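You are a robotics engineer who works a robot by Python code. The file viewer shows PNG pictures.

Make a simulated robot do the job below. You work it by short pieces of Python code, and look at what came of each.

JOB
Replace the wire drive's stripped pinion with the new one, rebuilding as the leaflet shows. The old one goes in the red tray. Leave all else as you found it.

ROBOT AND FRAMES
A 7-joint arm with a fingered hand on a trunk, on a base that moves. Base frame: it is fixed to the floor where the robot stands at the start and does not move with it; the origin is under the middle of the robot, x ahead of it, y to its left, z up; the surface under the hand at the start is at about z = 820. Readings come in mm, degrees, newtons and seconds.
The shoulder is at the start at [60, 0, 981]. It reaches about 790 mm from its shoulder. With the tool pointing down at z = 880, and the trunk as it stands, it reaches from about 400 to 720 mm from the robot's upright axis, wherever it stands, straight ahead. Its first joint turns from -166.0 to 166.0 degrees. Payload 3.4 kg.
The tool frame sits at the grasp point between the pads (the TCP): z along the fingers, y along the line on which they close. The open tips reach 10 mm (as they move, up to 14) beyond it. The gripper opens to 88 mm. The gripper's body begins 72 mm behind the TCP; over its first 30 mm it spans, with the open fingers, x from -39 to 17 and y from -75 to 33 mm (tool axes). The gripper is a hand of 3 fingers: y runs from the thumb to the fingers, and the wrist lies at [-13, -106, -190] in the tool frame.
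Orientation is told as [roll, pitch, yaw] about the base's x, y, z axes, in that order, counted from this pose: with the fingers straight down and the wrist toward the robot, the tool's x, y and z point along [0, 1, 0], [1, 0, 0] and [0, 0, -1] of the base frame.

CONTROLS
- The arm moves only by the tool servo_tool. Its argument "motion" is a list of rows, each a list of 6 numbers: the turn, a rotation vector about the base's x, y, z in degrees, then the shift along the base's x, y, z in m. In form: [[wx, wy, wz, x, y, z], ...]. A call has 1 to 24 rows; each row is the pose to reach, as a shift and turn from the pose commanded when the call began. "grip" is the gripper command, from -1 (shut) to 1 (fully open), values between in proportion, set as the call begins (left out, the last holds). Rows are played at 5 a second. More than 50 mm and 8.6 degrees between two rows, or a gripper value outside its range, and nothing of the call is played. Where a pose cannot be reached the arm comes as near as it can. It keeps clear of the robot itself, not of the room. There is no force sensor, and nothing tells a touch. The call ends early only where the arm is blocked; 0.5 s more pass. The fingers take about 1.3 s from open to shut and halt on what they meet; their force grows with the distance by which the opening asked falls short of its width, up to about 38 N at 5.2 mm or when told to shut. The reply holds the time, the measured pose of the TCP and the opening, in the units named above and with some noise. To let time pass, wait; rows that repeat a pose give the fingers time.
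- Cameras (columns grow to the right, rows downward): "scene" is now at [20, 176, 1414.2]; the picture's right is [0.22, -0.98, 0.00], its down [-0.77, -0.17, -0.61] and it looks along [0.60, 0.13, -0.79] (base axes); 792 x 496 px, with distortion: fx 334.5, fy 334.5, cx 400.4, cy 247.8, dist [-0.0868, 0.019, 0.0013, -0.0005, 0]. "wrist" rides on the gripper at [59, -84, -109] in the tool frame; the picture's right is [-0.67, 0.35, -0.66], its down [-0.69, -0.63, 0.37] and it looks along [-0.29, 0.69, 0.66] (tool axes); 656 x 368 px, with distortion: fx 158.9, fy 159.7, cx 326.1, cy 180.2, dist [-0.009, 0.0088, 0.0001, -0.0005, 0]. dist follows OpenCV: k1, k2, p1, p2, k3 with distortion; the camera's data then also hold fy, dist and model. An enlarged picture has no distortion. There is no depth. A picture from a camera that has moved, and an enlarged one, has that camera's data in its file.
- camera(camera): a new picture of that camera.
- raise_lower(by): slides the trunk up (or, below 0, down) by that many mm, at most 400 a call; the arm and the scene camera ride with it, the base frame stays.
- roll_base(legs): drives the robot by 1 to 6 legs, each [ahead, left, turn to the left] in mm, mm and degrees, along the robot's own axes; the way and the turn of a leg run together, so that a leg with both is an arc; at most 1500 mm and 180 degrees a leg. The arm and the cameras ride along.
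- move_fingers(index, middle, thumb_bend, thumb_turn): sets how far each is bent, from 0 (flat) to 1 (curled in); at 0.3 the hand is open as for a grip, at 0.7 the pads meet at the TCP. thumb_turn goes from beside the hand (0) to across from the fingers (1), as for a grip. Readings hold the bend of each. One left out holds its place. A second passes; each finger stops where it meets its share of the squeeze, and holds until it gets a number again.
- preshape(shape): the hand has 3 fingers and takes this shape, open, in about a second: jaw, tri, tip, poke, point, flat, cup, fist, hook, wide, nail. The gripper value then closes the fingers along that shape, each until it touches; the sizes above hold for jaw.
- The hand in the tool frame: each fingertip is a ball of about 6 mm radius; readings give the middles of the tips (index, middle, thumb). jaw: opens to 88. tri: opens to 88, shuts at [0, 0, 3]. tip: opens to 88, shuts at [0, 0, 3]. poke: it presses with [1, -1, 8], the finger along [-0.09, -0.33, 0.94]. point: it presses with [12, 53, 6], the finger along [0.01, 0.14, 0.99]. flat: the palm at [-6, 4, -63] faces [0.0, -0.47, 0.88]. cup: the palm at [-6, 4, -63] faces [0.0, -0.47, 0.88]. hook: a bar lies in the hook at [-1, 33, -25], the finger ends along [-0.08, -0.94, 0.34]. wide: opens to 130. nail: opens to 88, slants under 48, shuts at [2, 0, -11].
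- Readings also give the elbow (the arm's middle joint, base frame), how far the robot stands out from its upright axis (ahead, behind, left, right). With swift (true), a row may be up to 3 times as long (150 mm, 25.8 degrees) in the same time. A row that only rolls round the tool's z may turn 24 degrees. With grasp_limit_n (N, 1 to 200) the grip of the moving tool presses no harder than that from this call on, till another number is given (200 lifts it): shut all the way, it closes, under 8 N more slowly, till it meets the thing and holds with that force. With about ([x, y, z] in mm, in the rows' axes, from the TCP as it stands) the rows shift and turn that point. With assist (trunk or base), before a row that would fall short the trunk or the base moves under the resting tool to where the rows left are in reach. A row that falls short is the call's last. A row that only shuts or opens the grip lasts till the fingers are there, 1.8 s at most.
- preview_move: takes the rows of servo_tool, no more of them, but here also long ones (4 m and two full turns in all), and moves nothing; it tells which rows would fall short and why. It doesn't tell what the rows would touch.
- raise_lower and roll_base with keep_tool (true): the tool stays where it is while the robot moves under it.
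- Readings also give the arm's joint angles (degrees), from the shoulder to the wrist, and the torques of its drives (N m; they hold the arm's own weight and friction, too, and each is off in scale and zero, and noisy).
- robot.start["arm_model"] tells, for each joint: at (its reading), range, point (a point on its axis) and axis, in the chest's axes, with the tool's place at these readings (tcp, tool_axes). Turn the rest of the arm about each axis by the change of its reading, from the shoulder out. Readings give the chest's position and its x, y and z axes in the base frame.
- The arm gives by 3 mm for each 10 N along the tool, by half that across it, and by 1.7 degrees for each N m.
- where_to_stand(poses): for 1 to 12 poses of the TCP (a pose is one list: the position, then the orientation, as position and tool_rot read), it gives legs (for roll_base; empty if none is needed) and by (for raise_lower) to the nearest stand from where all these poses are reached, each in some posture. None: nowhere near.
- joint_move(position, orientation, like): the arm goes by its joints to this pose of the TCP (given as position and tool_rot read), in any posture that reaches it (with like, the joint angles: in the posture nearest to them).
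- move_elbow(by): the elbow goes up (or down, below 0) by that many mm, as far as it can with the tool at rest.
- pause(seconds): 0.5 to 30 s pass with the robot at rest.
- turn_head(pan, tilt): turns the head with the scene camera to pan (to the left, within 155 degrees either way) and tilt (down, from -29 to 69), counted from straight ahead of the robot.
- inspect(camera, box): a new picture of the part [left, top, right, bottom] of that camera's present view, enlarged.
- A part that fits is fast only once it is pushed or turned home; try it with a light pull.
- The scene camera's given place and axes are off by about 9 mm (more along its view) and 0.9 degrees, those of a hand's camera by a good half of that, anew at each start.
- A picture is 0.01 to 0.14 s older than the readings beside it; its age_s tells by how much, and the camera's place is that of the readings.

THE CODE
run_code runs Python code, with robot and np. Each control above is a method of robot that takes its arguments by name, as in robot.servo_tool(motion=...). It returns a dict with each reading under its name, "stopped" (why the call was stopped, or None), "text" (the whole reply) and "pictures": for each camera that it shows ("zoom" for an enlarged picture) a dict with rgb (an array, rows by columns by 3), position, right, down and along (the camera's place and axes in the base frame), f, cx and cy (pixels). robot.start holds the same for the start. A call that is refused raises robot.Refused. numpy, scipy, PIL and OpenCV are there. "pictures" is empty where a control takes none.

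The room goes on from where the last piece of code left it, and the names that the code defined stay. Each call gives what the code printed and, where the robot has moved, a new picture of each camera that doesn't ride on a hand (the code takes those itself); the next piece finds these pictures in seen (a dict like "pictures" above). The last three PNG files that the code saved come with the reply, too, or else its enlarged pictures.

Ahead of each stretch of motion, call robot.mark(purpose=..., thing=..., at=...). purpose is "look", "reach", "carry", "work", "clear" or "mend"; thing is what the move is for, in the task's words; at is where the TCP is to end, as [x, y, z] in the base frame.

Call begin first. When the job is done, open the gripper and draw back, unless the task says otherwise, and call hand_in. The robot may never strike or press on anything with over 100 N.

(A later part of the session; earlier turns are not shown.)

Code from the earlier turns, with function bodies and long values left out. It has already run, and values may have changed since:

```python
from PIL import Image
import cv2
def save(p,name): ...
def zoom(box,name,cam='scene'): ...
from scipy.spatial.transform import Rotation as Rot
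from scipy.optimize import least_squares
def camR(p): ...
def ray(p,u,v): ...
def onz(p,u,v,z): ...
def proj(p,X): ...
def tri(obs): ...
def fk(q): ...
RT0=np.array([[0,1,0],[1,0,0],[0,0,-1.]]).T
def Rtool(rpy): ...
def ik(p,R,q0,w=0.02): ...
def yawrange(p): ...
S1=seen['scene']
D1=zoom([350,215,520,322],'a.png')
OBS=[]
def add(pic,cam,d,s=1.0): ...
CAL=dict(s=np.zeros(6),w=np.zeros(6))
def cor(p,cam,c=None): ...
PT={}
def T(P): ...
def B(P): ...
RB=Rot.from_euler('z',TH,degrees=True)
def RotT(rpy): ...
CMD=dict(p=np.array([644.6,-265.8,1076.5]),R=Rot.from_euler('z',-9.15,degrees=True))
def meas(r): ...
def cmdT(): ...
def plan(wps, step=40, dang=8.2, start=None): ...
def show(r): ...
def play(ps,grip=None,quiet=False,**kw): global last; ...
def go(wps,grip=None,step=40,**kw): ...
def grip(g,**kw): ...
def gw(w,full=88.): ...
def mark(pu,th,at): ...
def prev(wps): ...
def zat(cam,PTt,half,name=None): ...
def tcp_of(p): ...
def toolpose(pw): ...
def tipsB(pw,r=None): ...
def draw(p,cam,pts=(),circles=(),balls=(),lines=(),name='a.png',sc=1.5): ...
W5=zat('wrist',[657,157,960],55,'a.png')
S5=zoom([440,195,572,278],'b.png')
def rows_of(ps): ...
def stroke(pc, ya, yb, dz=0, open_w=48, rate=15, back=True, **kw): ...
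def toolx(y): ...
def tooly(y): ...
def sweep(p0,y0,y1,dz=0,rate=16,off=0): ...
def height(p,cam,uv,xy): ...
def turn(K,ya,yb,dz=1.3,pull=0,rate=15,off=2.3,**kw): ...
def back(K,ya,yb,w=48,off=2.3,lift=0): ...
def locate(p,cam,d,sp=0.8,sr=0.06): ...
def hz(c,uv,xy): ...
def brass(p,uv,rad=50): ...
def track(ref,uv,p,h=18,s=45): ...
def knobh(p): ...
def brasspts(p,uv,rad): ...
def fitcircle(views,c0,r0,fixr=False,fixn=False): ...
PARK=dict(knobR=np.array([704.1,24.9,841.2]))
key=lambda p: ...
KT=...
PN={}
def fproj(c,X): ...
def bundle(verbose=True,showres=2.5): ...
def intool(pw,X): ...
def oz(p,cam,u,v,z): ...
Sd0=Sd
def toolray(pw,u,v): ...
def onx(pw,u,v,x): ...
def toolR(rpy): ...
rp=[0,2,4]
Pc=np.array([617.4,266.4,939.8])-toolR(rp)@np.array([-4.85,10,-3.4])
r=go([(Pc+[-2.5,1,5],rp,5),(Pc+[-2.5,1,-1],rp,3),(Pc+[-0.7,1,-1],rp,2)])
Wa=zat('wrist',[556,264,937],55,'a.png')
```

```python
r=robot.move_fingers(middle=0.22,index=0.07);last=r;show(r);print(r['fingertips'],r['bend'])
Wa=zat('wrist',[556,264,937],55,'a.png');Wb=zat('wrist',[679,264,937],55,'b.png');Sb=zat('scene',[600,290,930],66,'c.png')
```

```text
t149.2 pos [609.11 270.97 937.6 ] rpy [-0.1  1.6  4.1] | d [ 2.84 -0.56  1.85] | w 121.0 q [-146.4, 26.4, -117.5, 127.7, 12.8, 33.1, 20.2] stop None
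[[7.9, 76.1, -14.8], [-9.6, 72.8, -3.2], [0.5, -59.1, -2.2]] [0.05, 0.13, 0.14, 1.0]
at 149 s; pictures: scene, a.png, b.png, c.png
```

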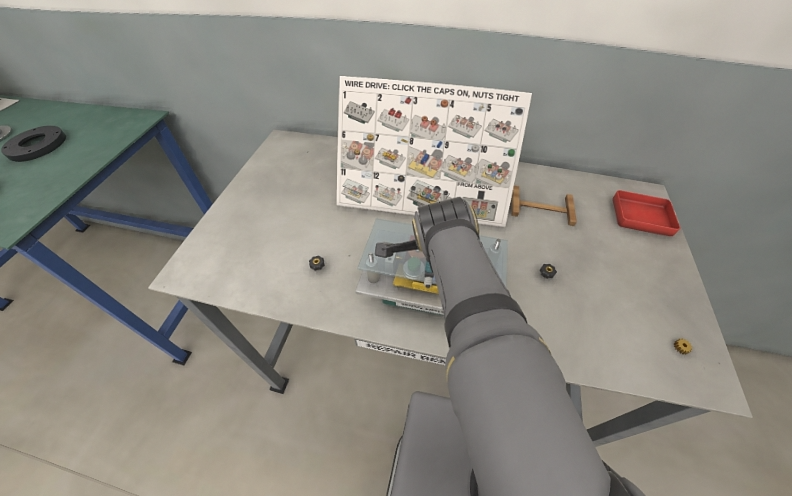

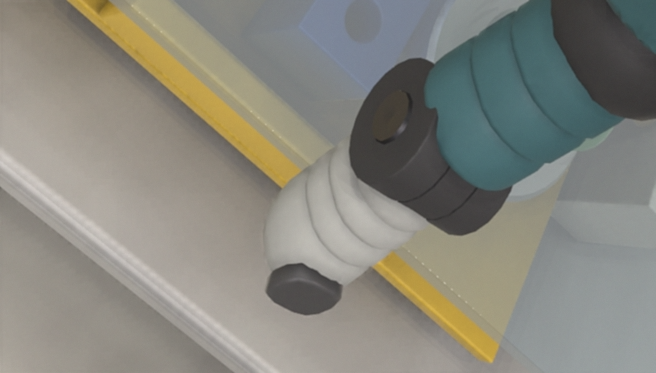

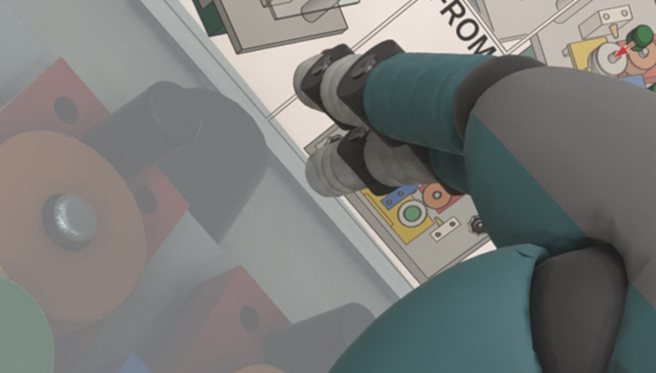

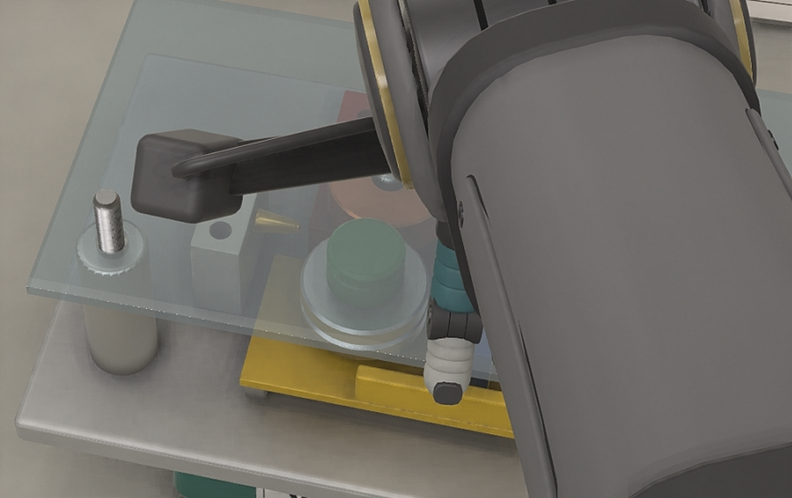

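```python
def ony(pw,u,v,y): o,d=toolray(pw,u,v);return o+d*(y-o[1])/d[1]
Image.fromarray(cv2.resize(Wb['rgb'][60:300,220:480],None,fx=3.5,fy=3.5,interpolation=cv2.INTER_CUBIC)).save('a.png')
draw(Wb,'w',balls=tipsB(Wb),lines=[[[679,200,940],[679.5,330,940.3]],[[679,200,936],[679.5,330,936.3]]],name='b.png',sc=2)
draw(Wa,'w',balls=tipsB(Wa),lines=[[[555.8,200,939.3],[556,330,940]],[[555.8,200,935.3],[556,330,936]]],name='c.png')
print('cover front/back in tool',intool(Wa,[555.8,266,939.6]),intool(Wa,[679,266,940]),tcp_of(Wa))
```

```text
cover front/back in tool [ -0.2  -52.2   -0.31] [-9.35 70.61 -3.96] (array([607.8 , 270.07, 937.89]), array([-0.08,  1.52,  4.26]))
at 149 s; pictures: a.png, b.png, c.png
```

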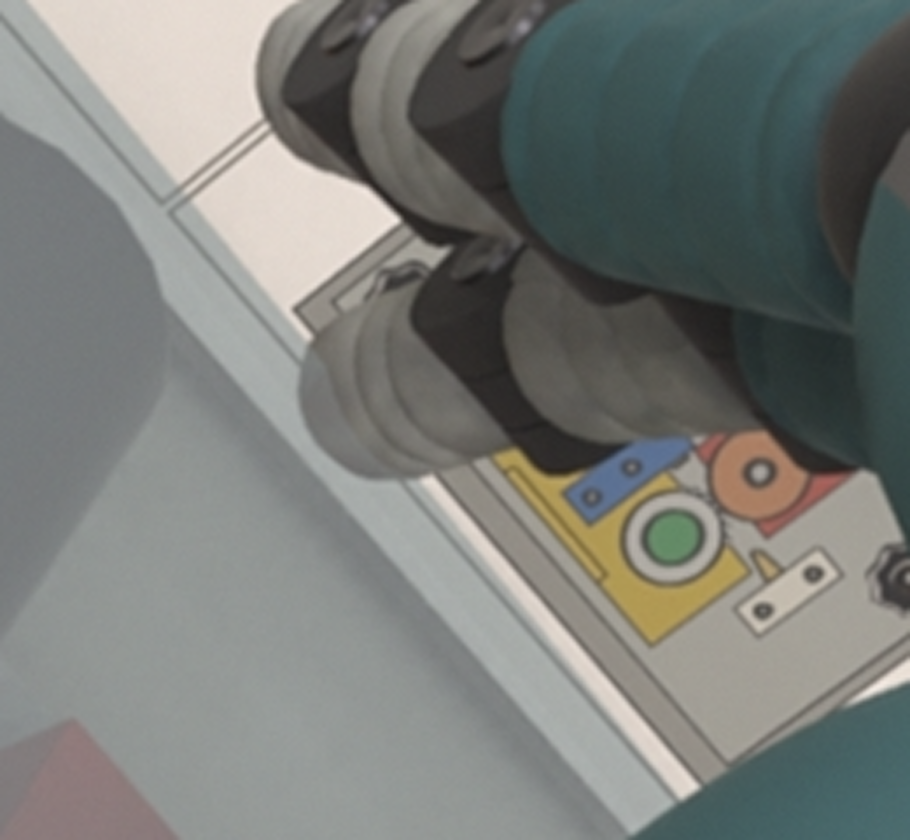

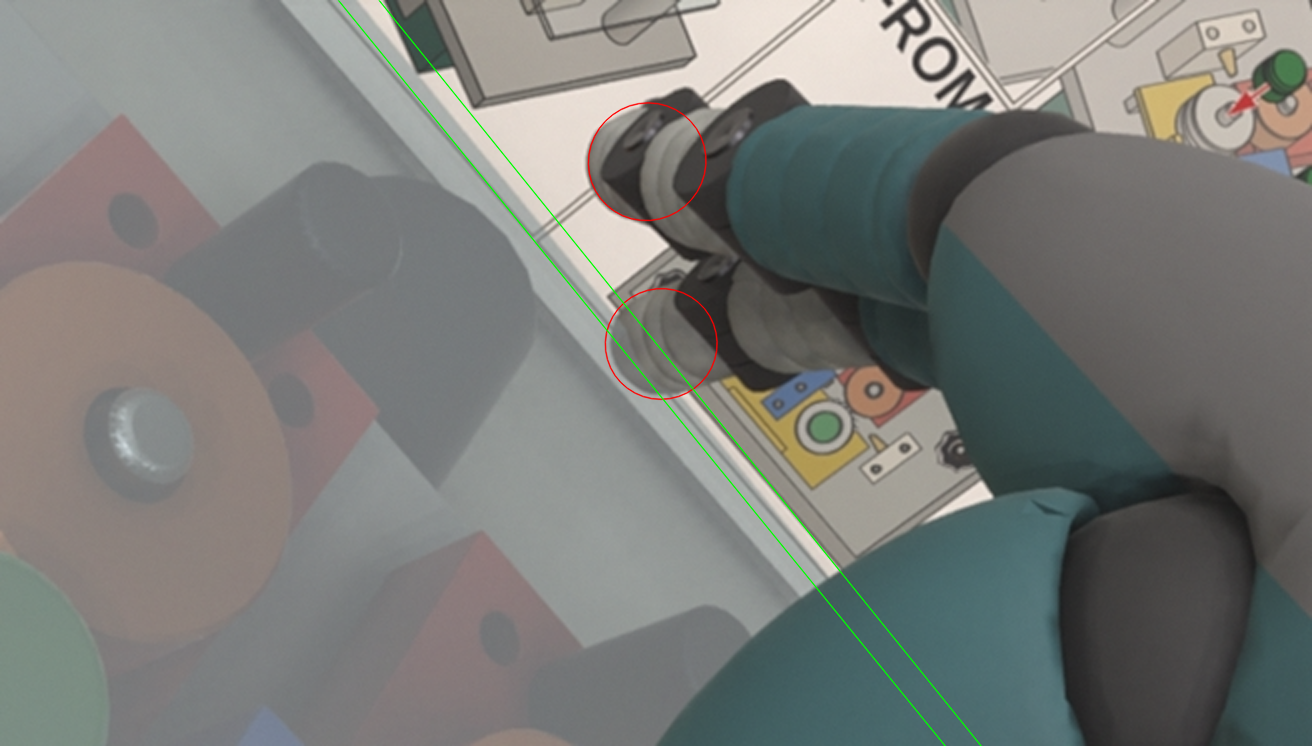

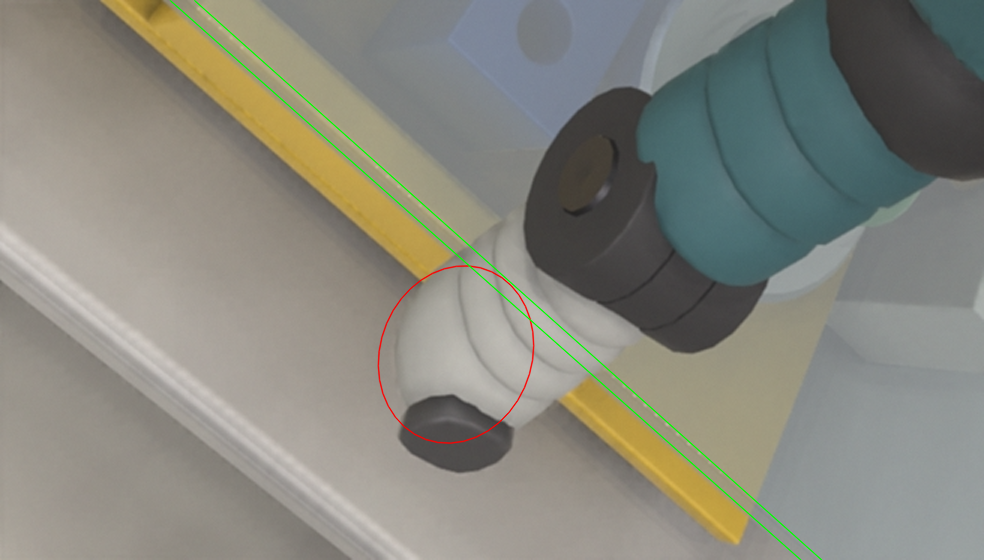

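```python
Sd=zoom([355,212,520,315],'a.png');Wf=zoom([90,80,330,260],'b.png','wrist');Wg=zoom([300,200,420,368],'c.png','wrist')
print(proj(cor(Sd,'s'),[PT[n] for n in('covBL','covBR','covFL','covFR')]))
print(proj(cor(Wf,'w'),[PT[n] for n in('covBL','covFL')]),proj(cor(Wg,'w'),[PT[n] for n in('covBR','covFR')]))
```

```text
[[ 97.52  31.05]
 [728.47 134.78]
 [ 11.28 270.  ]
 [719.14 404.37]]
[[466.2   13.19]
 [180.42 100.46]] [[422.72  88.12]
 [394.32 337.03]]
at 149 s; pictures: a.png, b.png, c.png
```

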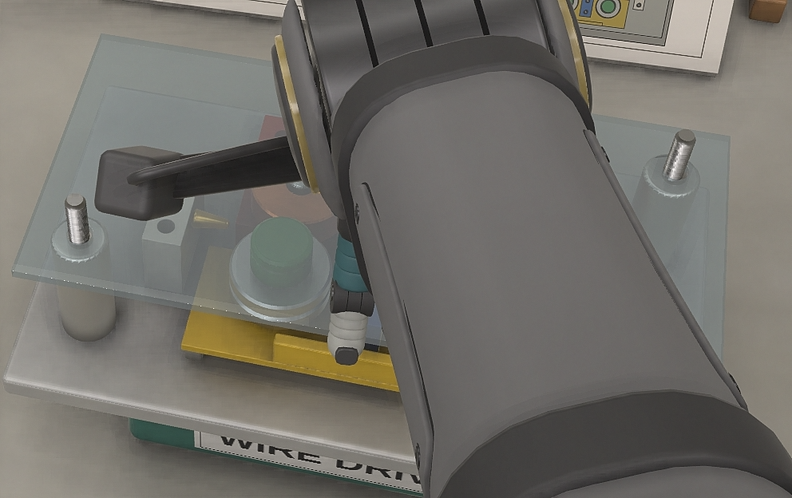

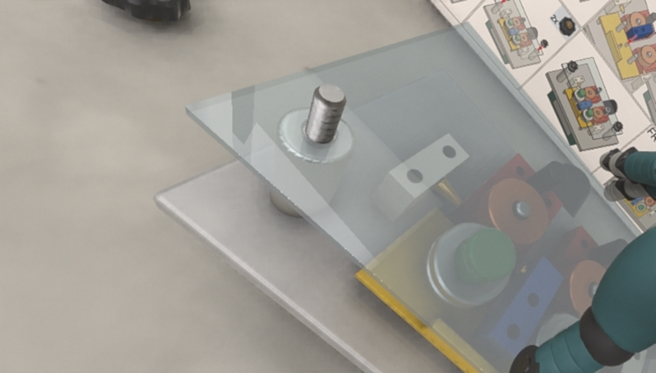

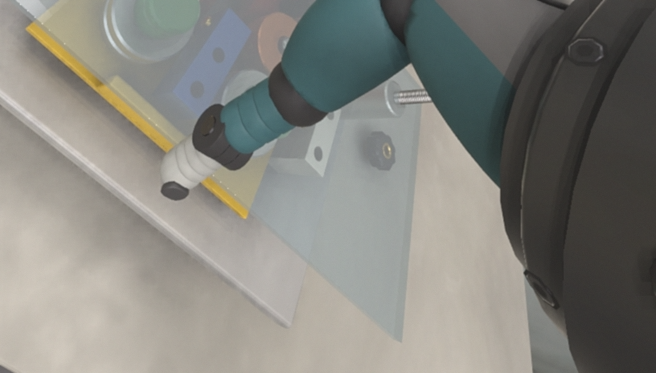

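```python
Wh=zat('wrist',[590,362,935],55,'a.png');Wi=zat('wrist',[600,280,915],55,'b.png');Wj=zat('wrist',[610,165,915],55,'c.png')
for p,ns in((Wh,['wl1','wl2','covFL']),(Wi,['bl1','bl2','opinL','capL','yelFL']),(Wj,['wh1','wh2','yelFR'])): print(ns,proj(cor(p,'w'),[PT[n] for n in ns]).ravel())
```

```text
['wl1', 'wl2', 'covFL'] [ 454.02  277.61  556.51  207.53 -211.42   70.64]
['bl1', 'bl2', 'opinL', 'capL', 'yelFL'] [ 345.42  322.88  406.4   234.11  378.65  -25.98  290.76  110.18 -118.21  170.46]
['wh1', 'wh2', 'yelFR'] [265.86 158.64 298.55  53.2   75.06 337.2 ]
at 149 s; pictures: a.png, b.png, c.png
```

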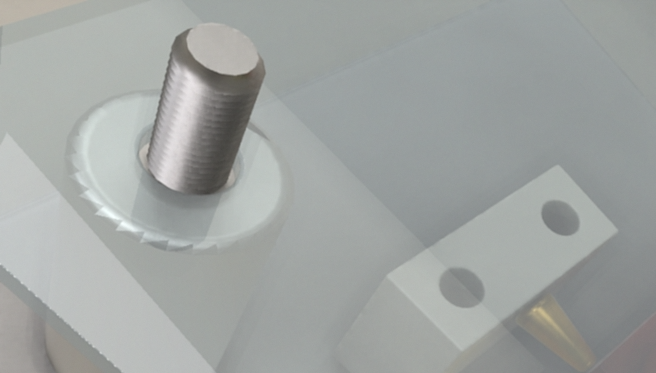

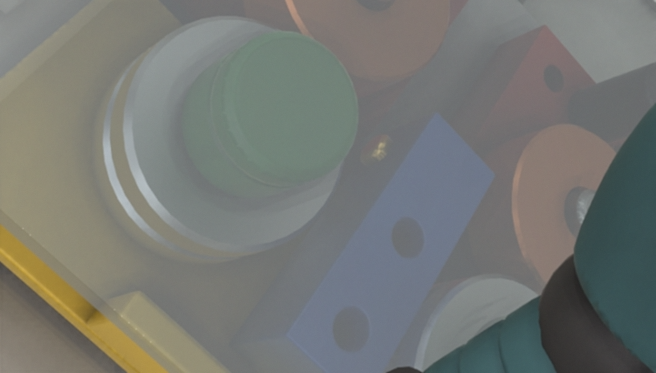

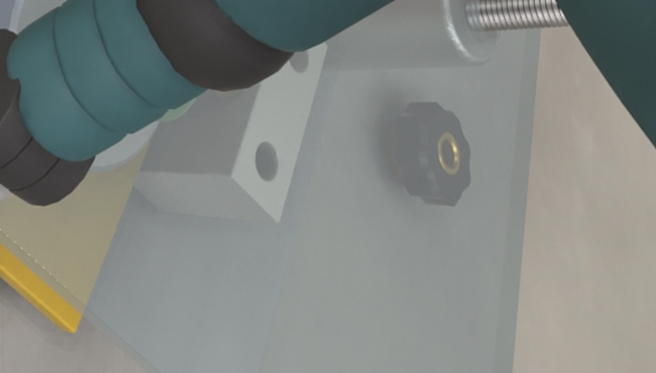

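```python
add(Wh,'w',dict(wl1=(461.5,287.5),wl2=(560,217),studL=(222,50)));add(Wi,'w',dict(bl1=(351,328),bl2=(407.5,238)),1);add(Wi,'w',dict(capL=(290,108)),2);add(Wj,'w',dict(wh1=(266.5,160.5),pkR=(449,153)))
add(Sd0,'s',dict(studL=(77,183),studR=(687,118),wl1=(166.5,209.5),wl2=(181,163),wh1=(584.5,286),wh2=(589.5,236),bl1=(362,289),bl2=(370.5,248.5)))
add(Sd,'s',dict(studL=(76,200),studR=(685,135)))
Sk=zat('scene',PARK['knobR'],66,'a.png');uv=brass(Sk,proj(cor(Sk,'s'),B(PARK['knobR']))[0],40);add(Sk,'s',dict(pkR=uv));print(uv)
LEVEL=[('wl1','wl2'),('wl1','wh1'),('wh1','wh2'),('bl1','bl2'),('opinL','opinR'),('capL','capR'),('knobL','knobR'),('covFL','covFR'),('covBL','covBR'),('covFL','covBL'),('studL','studR'),('yelFL','yelFR')]
PT['studL']=B([578,372.5,959]);PT['studR']=B([657,156.5,959])
import inspect as _i
def bundle(verbose=True,showres=2.5):
    names=sorted({o[0] for o in OBS if sum(1 for k in OBS if k[0]==o[0])>1});ix={n:i for i,n in enumerate(names)}
    for n in names:
        if n not in PT: PT[n]=tri([(cor(o[1],o[2]),o[3],o[4]) for o in OBS if o[0]==n])[0]
    pics={};[pics.setdefault(id(o[1]),(o[1],o[2],[]))[2].append(o) for o in OBS if o[0] in names]
    keys=sorted({key(p) for p,c,_ in pics.values() if c=='w'}|{key(k[1]) for k in KT});nk=len(keys)
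    def res(x,pr=False):
        c=dict(s=x[:6],w=x[6:12]);N=x[12:12+6*nk].reshape(-1,6);P=x[12+6*nk:].reshape(-1,3);out=[]
        def cc(p,cam): return cor(p,cam,c[cam]+(N[keys.index(key(p))] if cam=='w' else 0))
        for p,cam,os_ in pics.values():
            e=fproj(cc(p,cam),P[[ix[o[0]] for o in os_]])-np.array([o[3:5] for o in os_])
            if pr:[print('  res',cam,p['position'],o[0],ee) for o,ee in zip(os_,e) if np.linalg.norm(ee)>showres]
            out.append((e/np.array([[o[5]] for o in os_])).ravel())
        for t,pw,p,cam,u,v,s in KT:
            tp,Rt=toolpose(cor(pw,'w',N[keys.index(key(pw))]))
            e=fproj(cc(p,cam),tp+Rt@np.array(t))[0]-[u,v];out.append(e/s)
            if pr and verbose:print('  tip',cam,e)
        out.append(np.array([(P[ix[a],2]-P[ix[b],2])/0.1 for a,b in LEVEL if a in ix and b in ix]))
        out.append(x[:12]/np.array([5,5,7,.6,.6,.6,3,3,4,.35,.35,.35]));out.append((N/np.array([.6,.6,.6,.06,.06,.06])).ravel())
        return np.concatenate(out)
    s=least_squares(res,np.r_[CAL['s'],CAL['w'],np.concatenate([PN.get(k,np.zeros(6)) for k in keys]),np.concatenate([PT[n] for n in names])],loss='soft_l1',f_scale=1.5,max_nfev=30)
    CAL['s'],CAL['w']=s.x[:6],s.x[6:12];res(s.x,True)
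    for k,v in zip(keys,s.x[12:12+6*nk].reshape(-1,6)):PN[k]=v
    for n,P in zip(names,s.x[12+6*nk:].reshape(-1,3)): PT[n]=P
    print('rms',np.sqrt(np.mean(s.fun**2)),CAL)
    if verbose:
        print(np.array([PN[k] for k in keys]))
        for n in names: print(n,T(PT[n]))
bundle()
```

```text
(387.32949672760094, 248.5206499661476)
  res s [  20.   176.  1414.2] yelFR [-3.69 -0.77]
  res w [ 361.3 -172.7 1186.1] covFR [-3.67 -2.61]
  res s [ 290.5  204.3 1414.2] yelFR [2.67 0.79]
  res s [  20.   176.  1414.2] r3 [ 0.62 -3.13]
  res w [ 652.3  148.2 1137.5] newp [3.4  0.64]
  res w [ 767.9   97.2 1105.6] r3 [-1.03  2.32]
  tip w [1.06 1.64]
  tip w [-1.41  0.01]
  tip s [ 0.18 -0.58]
  tip s [-5.71 -2.7 ]
  tip s [1.15 0.88]
  tip s [ 1.03 -1.07]
  tip s [-4.85 -2.08]
rms 0.7102936311871911 {'s': array([ 4.39,  1.99, -9.32, -0.48,  0.34, -0.04]), 'w': array([ 1.11, -4.35, -8.2 ,  0.25,  0.18,  0.25])}
[[ 0.09  0.22 -0.33  0.04 -0.    0.  ]
 [-0.19 -0.39 -0.11 -0.01  0.01 -0.01]
 [ 0.5   0.14  1.17  0.01 -0.04  0.01]
 [ 0.66  0.16  0.11  0.   -0.    0.01]
 [-0.57 -0.36  0.11 -0.01  0.02 -0.  ]
 [-0.02 -0.04 -0.11 -0.01  0.    0.  ]
 [-0.6  -0.14 -0.04 -0.01  0.01 -0.01]
 [-0.22  0.76 -0.75  0.02  0.01 -0.  ]
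 [ 0.44 -0.28  0.33 -0.02 -0.    0.01]]
bl1 [582.97 264.59 918.19]
bl2 [601.85 264.41 918.2 ]
capL [596.3  298.27 930.29]
capR [596.25 230.76 930.29]
covBL [679.43 392.95 939.27]
covBR [678.67 136.05 939.29]
covFL [556.29 392.09 939.25]
covFR [555.42 136.27 939.23]
knobL [577.55 372.4  962.24]
knobR [657.08 156.42 962.21]
newp [ 587.19 -237.49  831.26]
opinL [638.41 298.27 916.65]
opinR [638.05 230.74 916.64]
pkR [703.47  23.95 842.17]
r1 [871.1  102.97 830.55]
r3 [866.65 -36.74 834.34]
r4 [967.47 -53.9  834.23]
r5 [867.77 -53.66 833.78]
studL [576.39 371.27 962.47]
studR [654.89 157.02 962.47]
tBR [1094.99 -335.27  818.98]
wh1 [605.14 182.67 914.45]
wh2 [629.05 182.54 914.46]
wl1 [605.54 346.38 914.44]
wl2 [629.54 346.3  914.43]
yelFL [562.94 330.51 898.91]
yelFR [562.43 197.5  898.91]
at 149 s; pictures: a.png
```

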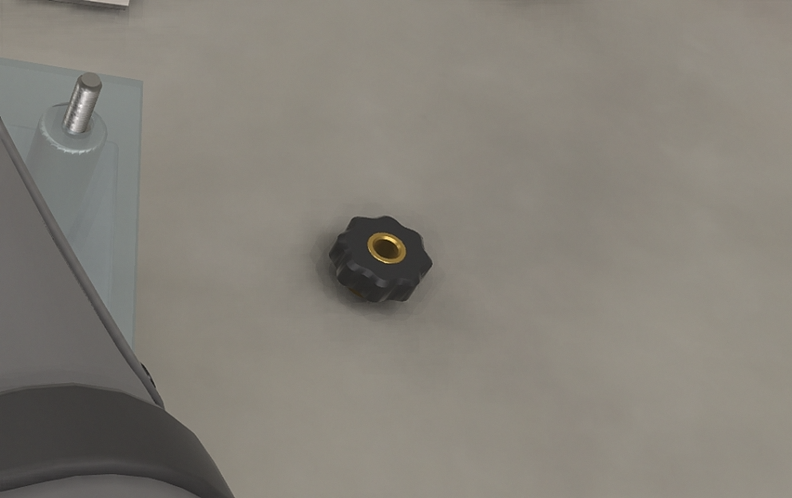

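```python
mark('carry','cover',cmdT()[0]+[0,0,6])
r=go([(cmdT()[0]+[1,0,7],rp,2)]);print(r['fingertips'],r['bend'])
Sd2=zoom([355,212,520,315],'a.png');Wb=zat('wrist',[679,264,943],55,'b.png');Wh2=zat('wrist',[580,370,940],70,'c.png')
```

```text
t150.4 pos [607.76 269.94 945.  ] rpy [0.  1.6 4.2] | d [ 0.49 -1.59  2.25] | w 118.1 q [-147.2, 26.8, -118.8, 127.0, 13.1, 34.5, 19.5] stop None
[[7.9, 76.1, -14.8], [-9.7, 66.0, 1.7], [-0.3, -56.2, -1.9]] [0.05, 0.18, 0.12, 1.0]
at 150 s; pictures: scene, a.png, b.png, c.png
```

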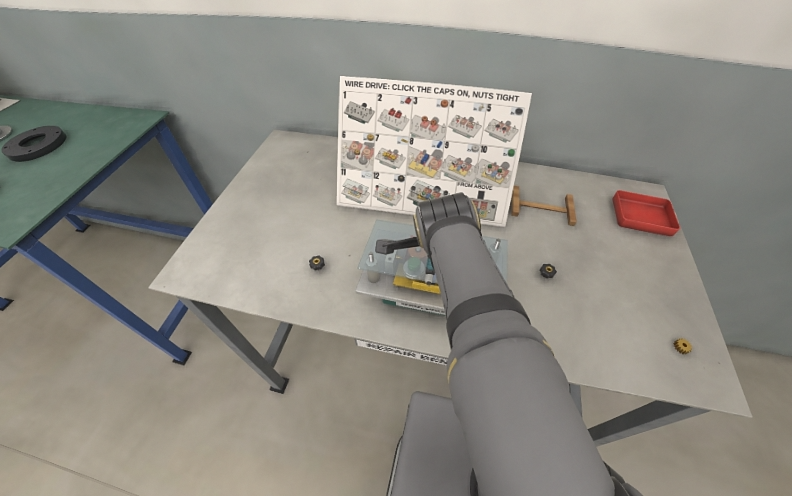

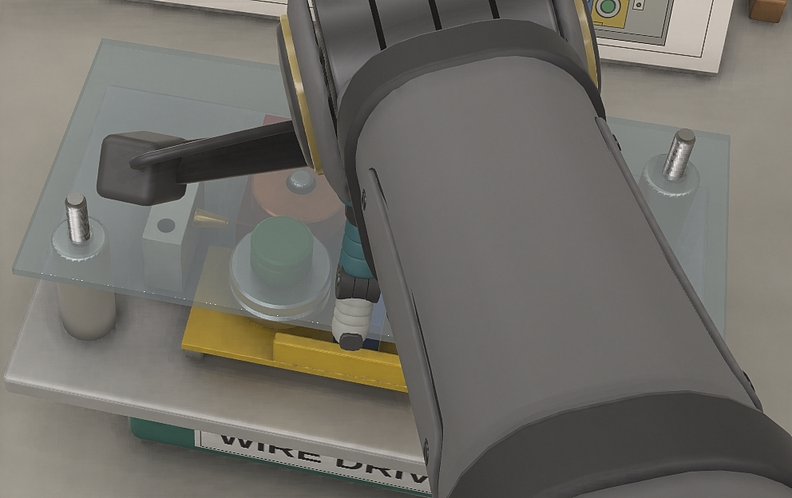

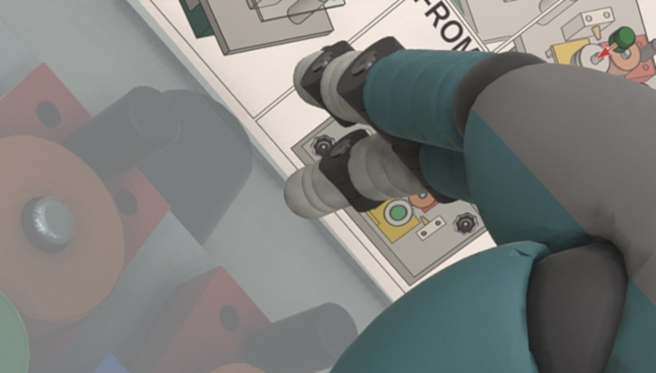

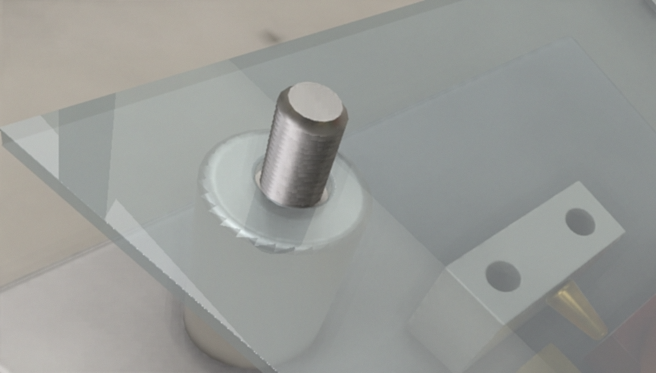

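```python
def RotT(rpy):
    if isinstance(rpy,Rot): return RB*rpy
    if np.isscalar(rpy): rpy=[0,0,rpy]
    return RB*Rot.from_euler('xyz',rpy,degrees=True)
def PU(down,yaw=0,roll=0):  # palm-up: fingers point ahead, 'down' degrees below level
    return Rot.from_euler('z',yaw,degrees=True)*Rot.from_euler('x',roll,degrees=True)*Rot.from_euler('y',-(90-down),degrees=True)*Rot.from_euler('z',180,degrees=True)
print(PU(30).as_matrix()@RT0)
def via(f,down=30): return Rot.from_euler('y',-(90-down)*f,degrees=True)*Rot.from_euler('z',180*f,degrees=True)
for d in (15,30,45):
    wp=[([600,268,1000],0)]+[([600-60*f,266,1020],via(f,d)) for f in (.2,.4,.6,.8,1)]+[([530,264,938],PU(d)),([563,264,938],PU(d)),([563,264,980],PU(d)),([480,540,975],PU(d)),([460,560,821],PU(d)),([425,560,821],PU(d))]
    print(d);prev(wp)
for n,uv,x in [('mid tip',(386,322),-9.9),('DIP',(425,336),-15),('PIP',(478,303),-16),('MCP',(487,180),-12),('th IP',(282,214),-7),('th MCP',(277,133),0)]:
    p,Rt=toolpose(W5);o,d=ray(cor(S5,'s'),*uv);o=Rt.T@(o-p);d=Rt.T@d;print(n,o+d*(x-o[0])/d[0])
o,d=ray(cor(D1,'s'),363,327);o=T(o);d=T(d);print('tab top',o+d*(562.6-o[0])/d[0])
o,d=ray(cor(D1,'s'),364,320);o=T(o);d=T(d);print('tab back',o+d*(910-o[2])/d[2])
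for uv in[(150,288),(400,331),(630,390),(749,416)]:print('edge',oz(S1,'s',*uv,819))
```

```text
[[-0.   -0.5   0.87]
 [-1.    0.    0.  ]
 [-0.   -0.87 -0.5 ]]
15
would fall short: row 2, 3, 4, 5, 6, 7, 8, 9, 10 (row 2: the arm would meet the robot's body; short by 13.0 mm and 23.0 degrees; another posture of the arm reaches the last pose; with assist the robot looks for a place from which the rows are in reach)
fingertips at the last pose, as now bent (base frame): [[476.0, 481.0, 752.0], [496.0, 496.0, 757.0], [523.0, 482.0, 877.0]]
30
would fall short: row 2, 3, 4, 5, 6, 7, 9, 10 (row 2: the arm would meet the robot's body; short by 11.0 mm and 18.0 degrees; another posture of the arm reaches the last pose; with assist the robot looks for a place from which the rows are in reach)
fingertips at the last pose, as now bent (base frame): [[459.0, 484.0, 763.0], [480.0, 499.0, 764.0], [537.0, 479.0, 872.0]]
45
would fall short: row 2, 3, 4, 5 (row 2: the arm would meet the robot's body; short by 5.0 mm and 7.0 degrees; another posture of the arm reaches the last pose; with assist the robot looks for a place from which the rows are in reach)
fingertips at the last pose, as now bent (base frame): [[446.0, 486.0, 778.0], [466.0, 501.0, 774.0], [548.0, 477.0, 863.0]]
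mid tip [-9.9  17.61  2.65]
DIP [-15.    29.96  -4.52]
PIP [-16.    39.83 -27.97]
MCP [-12.    28.71 -70.13]
th IP [ -7.   -22.42 -20.18]
th MCP [  0.   -32.11 -43.98]
tab top [562.6  264.5  915.13]
tab back [569.02 264.88 910.  ]
edge [481.47 860.16 819.  ]
edge [510.19 304.98 819.  ]
edge [ 483.52 -120.84  819.  ]
edge [ 477.15 -327.72  819.  ]
at 150 s; pictures: scene
```

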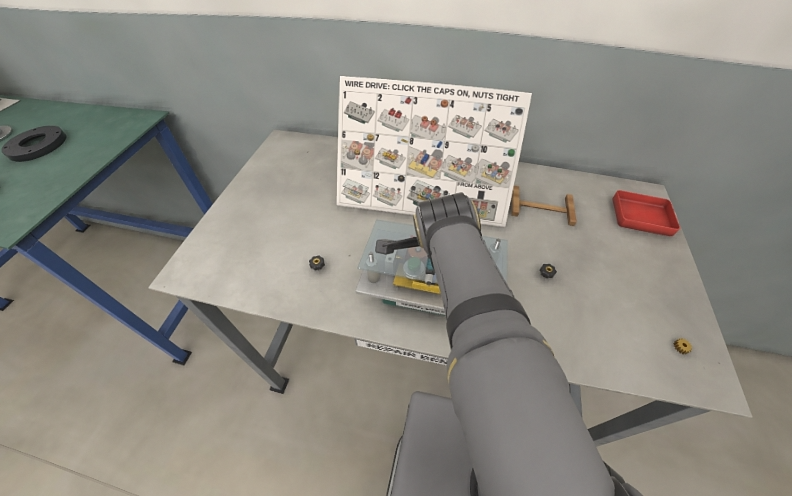

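```python
for d in (25,35,45):
    wp=[([607,270,975],4),([600,268,1000],45),([590,268,1000],100),([580,268,1000],150),([560,266,1000],Rot.from_euler('y',-15,degrees=True)*Rot.from_euler('z',175,degrees=True)),([535,264,990],PU(d)),([535,264,938],PU(d)),([563,264,938],PU(d)),([563,264,980],PU(d)),([480,540,975],PU(d)),([460,560,821],PU(d)),([425,560,821],PU(d))]
    print(d);prev(wp)
```

```text
25
every row is in reach
fingertips at the last pose, as now bent (base frame): [[465.0, 483.0, 758.0], [485.0, 498.0, 761.0], [532.0, 480.0, 874.0]]
35
every row is in reach
fingertips at the last pose, as now bent (base frame): [[454.0, 485.0, 767.0], [475.0, 499.0, 767.0], [541.0, 479.0, 869.0]]
45
every row is in reach
fingertips at the last pose, as now bent (base frame): [[446.0, 486.0, 778.0], [466.0, 501.0, 774.0], [548.0, 477.0, 863.0]]
at 150 s; pictures: scene
```

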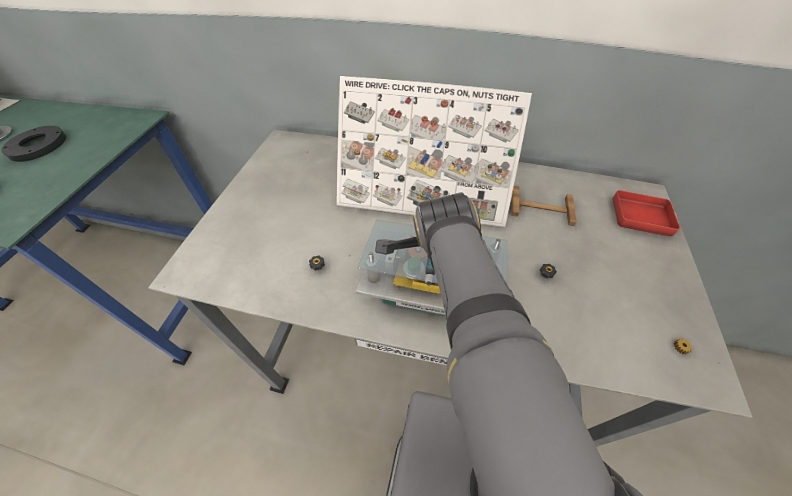

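```python
def meas(r): return T(r['position']),(RB.inv()*Rot.from_euler('xyz',r['tool_rot'],degrees=True))
def show(r):
    p,R=meas(r);c=T(CMD['p']);e=np.degrees((R*(RB.inv()*CMD['R']).inv()).as_rotvec())
    print(f"t{r['clock']} pos {p} | d {p-c} drot {e} | w {r['width']} q {r['joint angles']} stop {r['stopped']}")
def cmdT(): return T(CMD['p']),RB.inv()*CMD['R']
mark('mend','cover',[530,264,985])
r=go([([606,270,980],[0,1,4],18)],grasp_limit_n=200)
r=robot.move_fingers(index=0.52,middle=0.52,thumb_bend=1.0,thumb_turn=0.9);print(r['fingertips'],r['bend'])
ps=sweep([606,270,980],4,150,rate=20)
ps=[(p,R*Rot.from_rotvec(RB.apply([0,0,0]))) for p,R in ps]
r=go([([600,268,995],45),([590,268,1000],100),([580,268,1000],150),([560,266,1000],Rot.from_euler('y',-15,degrees=True)*Rot.from_euler('z',175,degrees=True)),([535,264,985],PU(40))])
print(r['fingertips'],r['bend'])
Wa=robot.camera(camera='wrist')['pictures']['wrist'];save(Wa,'a.png');Wb=zoom([275,150,405,260],'b.png','wrist');Sb=zat('scene',[560,264,960],85,'c.png')
```

```text
t152.0 pos [605.26 269.74 980.2 ] | d [-0.74 -0.26  0.2 ] drot [-0.01  0.1   0.2 ] | w 116.1 q [-150.3, 29.5, -124.6, 123.2, 14.6, 41.1, 16.9] stop None
[[6.2, 37.7, 5.1], [-9.5, 26.0, 2.7], [14.9, 26.8, -22.3]] [0.38, 0.52, 1.0, 0.69]
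t160.9 pos [535.61 263.22 985.6 ] | d [ 0.61 -0.78  0.6 ] drot [-0.19 -0.2  -0.23] | w 25.7 q [-102.8, -25.7, -41.0, 123.6, -29.9, 72.6, -107.8] stop None
[[5.0, 25.0, 3.0], [-9.5, 26.0, 2.7], [24.1, 30.8, -32.1]] [0.52, 0.52, 1.0, 0.36]
at 161 s; pictures: scene, a.png, b.png, c.png
```

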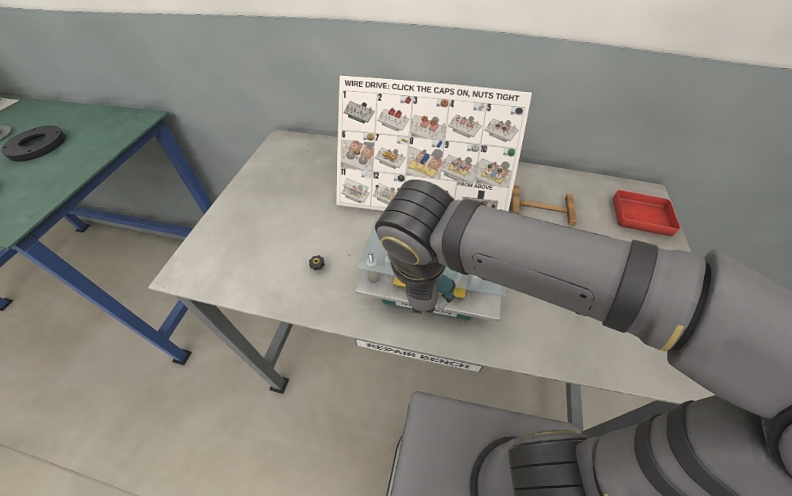

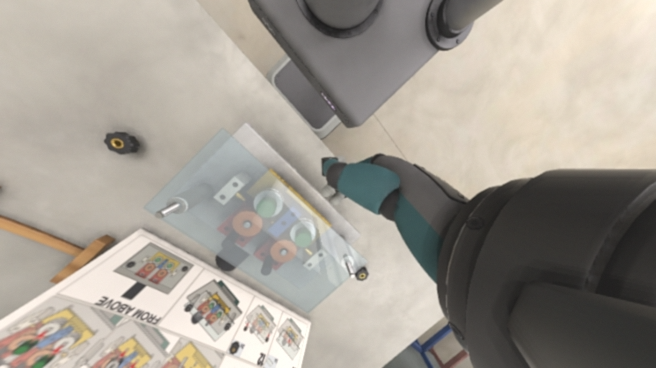

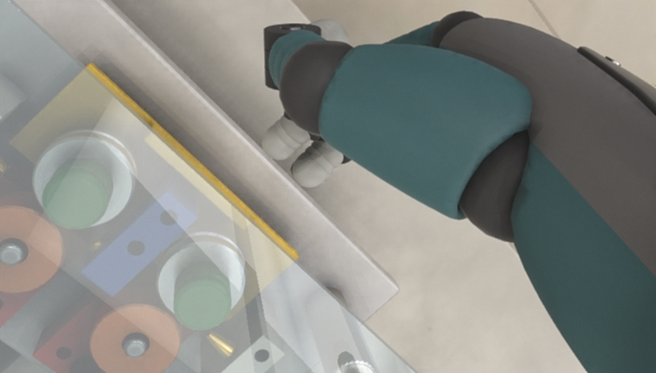

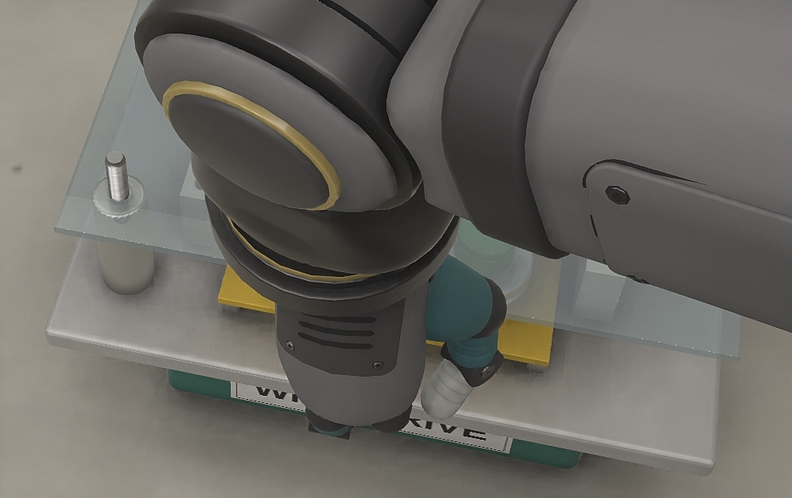

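```python
r=robot.move_fingers(thumb_bend=0.82,thumb_turn=1.0);last=r;print(r['fingertips'],r['bend'])
Wb=zoom([275,150,405,260],'b.png','wrist');Sb=zat('scene',[540,264,975],66,'c.png')
```

```text
[[5.0, 25.0, 3.0], [-9.5, 26.0, 2.7], [39.0, 12.6, -14.3]] [0.52, 0.52, 0.9, 0.34]
at 162 s; pictures: scene, b.png, c.png
```

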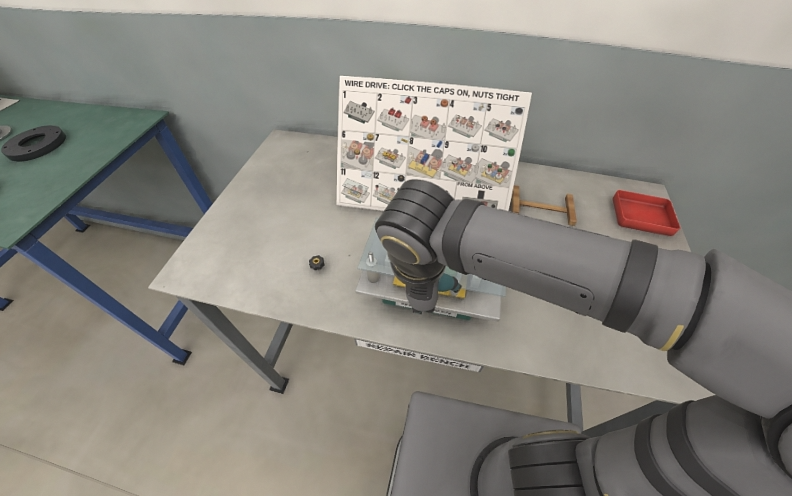

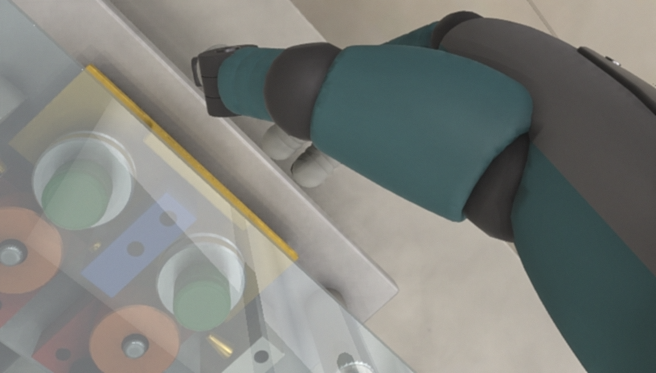

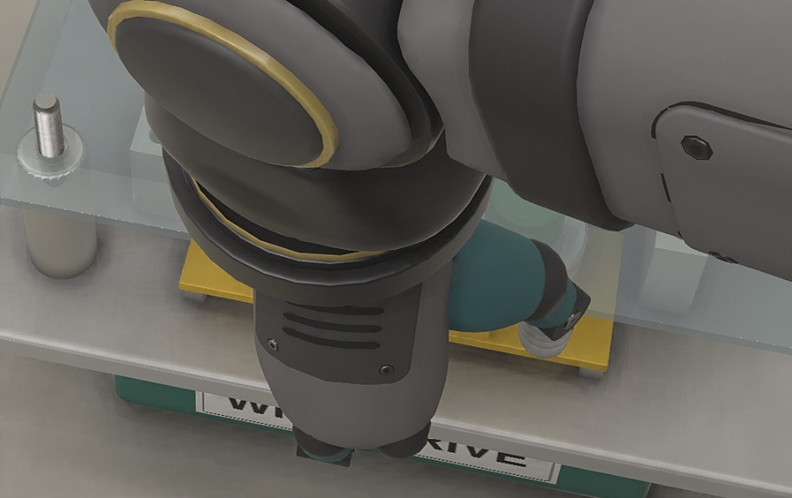

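```python
r=robot.pause(seconds=1.0);last=r;print(r['fingertips'],r['bend'])
Wb=zoom([275,150,405,260],'b.png','wrist')
```

```text
[[5.0, 25.0, 3.0], [-9.5, 26.0, 2.7], [42.1, 12.4, -16.9]] [0.52, 0.52, 0.91, 0.31]
at 163 s; pictures: scene, b.png
```

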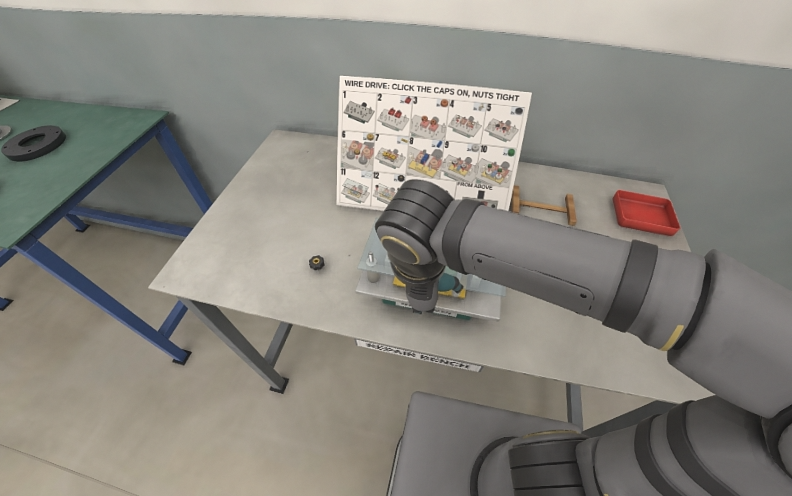

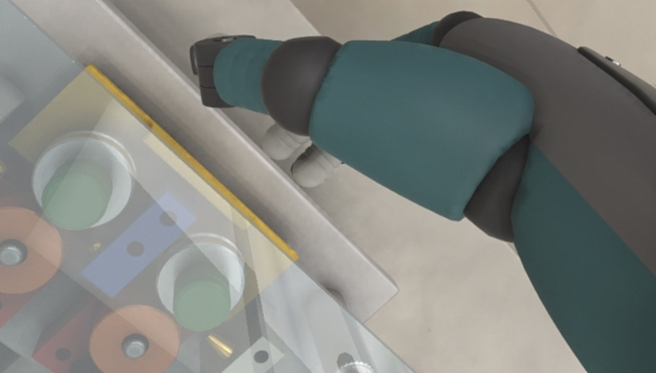

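```python
RY=PU(0,-41);MY=RY.as_matrix()@RT0;print(MY)
PY=np.array([564.,207,939])
wp=[([530,255,985],PU(25,-15)),([535,235,960],PU(5,-38)),(PY-25*MY[:,2],RY),(PY,RY),(PY+[0,0,45],RY),([500,380,985],RY),([455,478,900],RY),([455,478,822],RY),(np.array([455,478,822])-35*MY[:,2],RY)]
prev(wp)
q=np.array(last['joint angles']);C=np.array(last['chest axes']).T;cp=np.array(last['chest position'])
for p,R in wp:
    q,e=ik(C.T@(B(np.array(p,float))-cp),C.T@RotT(R).as_matrix()@RT0,q);print(q,round(e,1),T(C@fk(q)[2][3]+cp),T(C@fk(q)[2][5]+cp))
for uv in[(288,312),(440,338)]:print('tab end',oz(D1,'s',*uv,915.1))
for uv in[(160,290),(250,303),(340,320),(480,351),(560,371)]:print('edge',oz(S1,'s',*uv,819))
Se=zoom([230,270,400,376],'a.png')
```

```text
[[-0.66 -0.    0.75]
 [-0.75  0.   -0.66]
 [-0.   -1.   -0.  ]]
every row is in reach
fingertips at the last pose, as now bent (base frame): [[502.0, 419.0, 797.0], [513.0, 428.0, 796.0], [461.0, 411.0, 810.0]]
[-100.19  -21.27  -31.09  128.69  -40.96   72.44  -80.48] 0.0 [ 324.54    9.03 1235.43] [ 410.4   300.19 1161.14]
[-100.39    0.1   -30.92  127.05  -46.6    76.92  -51.31] 0.0 [ 307.08  104.53 1242.41] [ 401.14  355.71 1082.  ]
[-99.06   7.12 -32.01 128.2  -48.19  74.06 -46.23] 0.0 [ 303.44  135.21 1236.82] [ 410.26  357.49 1044.86]
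[-96.9    5.66 -34.19 129.9  -51.29  71.59 -47.59] 0.0 [ 307.77  127.8  1238.38] [ 429.13  341.09 1044.86]
[-97.32  -1.58 -33.51 126.95 -52.49  79.77 -52.73] 0.0 [ 311.2    95.6  1243.16] [ 429.13  341.08 1089.85]
[-98.07  29.82 -22.55  87.64 -34.68  92.32 -55.87] 0.0 [ 286.03  229.2  1192.15] [ 365.12  514.07 1090.84]
[-95.54  59.39 -17.07  53.44 -27.81 100.33 -53.65] 0.0 [ 281.77  312.54 1086.32] [ 320.12  612.08 1005.84]
[-94.79  68.26 -15.79  52.11 -26.23  94.61 -48.58] 0.0 [ 283.07  325.88 1047.7 ] [320.13 612.11 927.83]
[-94.9   77.27 -14.94  34.58 -25.44 103.65 -50.29] 0.0 [ 281.49  332.96 1006.98] [293.71 635.05 927.84]
tab end [563.02 293.95 915.1 ]
tab end [564.15 234.98 915.1 ]
edge [482.46 833.76 819.  ]
edge [500.45 620.1  819.  ]
edge [506.74 425.21 819.  ]
edge [502.82 150.97 819.  ]
edge [494.36   4.04 819.  ]
at 163 s; pictures: scene, a.png
```

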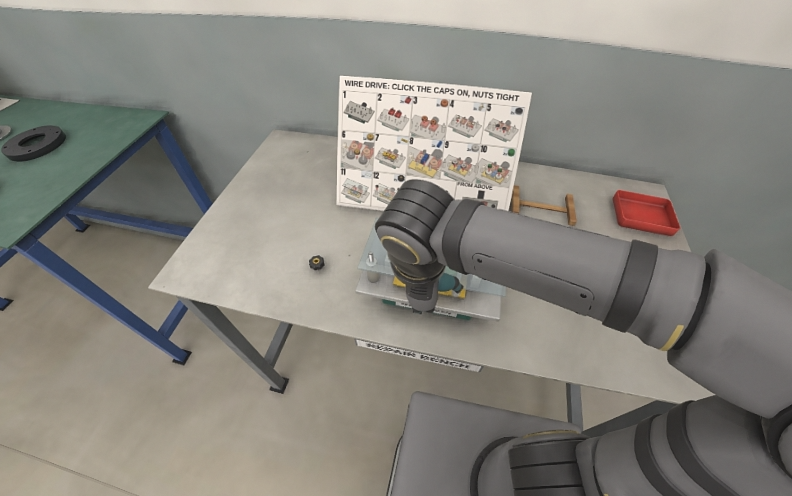

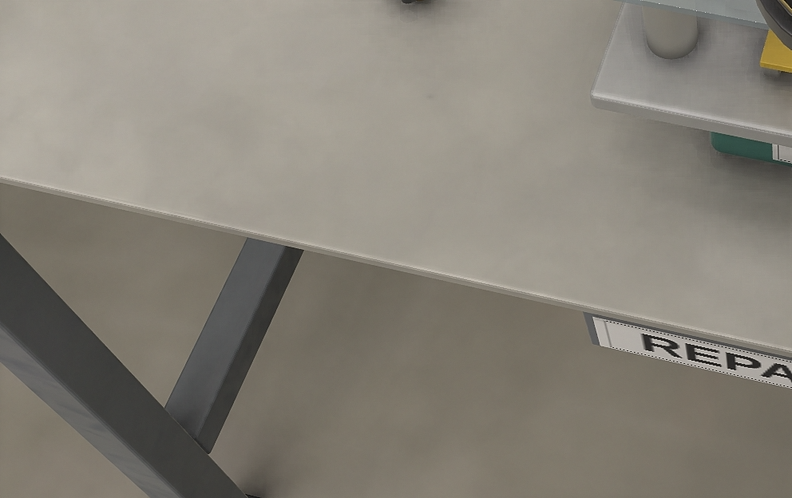

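```python
for uv in[(0,177),(300,242),(590,304),(792,347)]:print('edge',oz(Se,'s',*uv,819.5))
print('plate FL',oz(Se,'s',592,94,873))
r=robot.preshape(shape='jaw');print(r['fingertips'])
mark('reach','cover',PY)
r=go([([528,250,985],PU(25,-15)),([535,232,960],PU(6,-36)),(PY-27*MY[:,2]+[0,0,2],PU(1,-40.5),14),(PY-25*MY[:,2],RY)],grip=gw(15));print(r['fingertips'],r['bend'])
Wa=robot.camera(camera='wrist')['pictures']['wrist'];save(Wa,'a.png');Wb=zoom([275,160,395,250],'b.png','wrist');Sb=zat('scene',[570,230,935],66,'c.png')
```

```text
edge [479.38 658.73 819.5 ]
edge [479.42 515.59 819.5 ]
edge [479.8  385.19 819.5 ]
edge [480.13 298.54 819.5 ]
plate FL [547.94 399.58 873.  ]
[[5.4, 49.6, 0.9], [-9.2, 48.7, 2.6], [4.3, -48.6, 1.5]]
t166.8 pos [544.3  222.08 940.2 ] | d [-0.84 -1.32  1.2 ] drot [-0. -0.  0.] | w 14.8 q [-91.7, 5.8, -24.6, 128.7, -49.3, 74.9, -45.9] stop None
[[4.7, 13.4, 2.5], [-8.3, 10.8, 1.4], [0.3, -14.0, 3.4]] [0.63, 0.69, 0.64, 1.0]
at 167 s; pictures: scene, a.png, b.png, c.png
```

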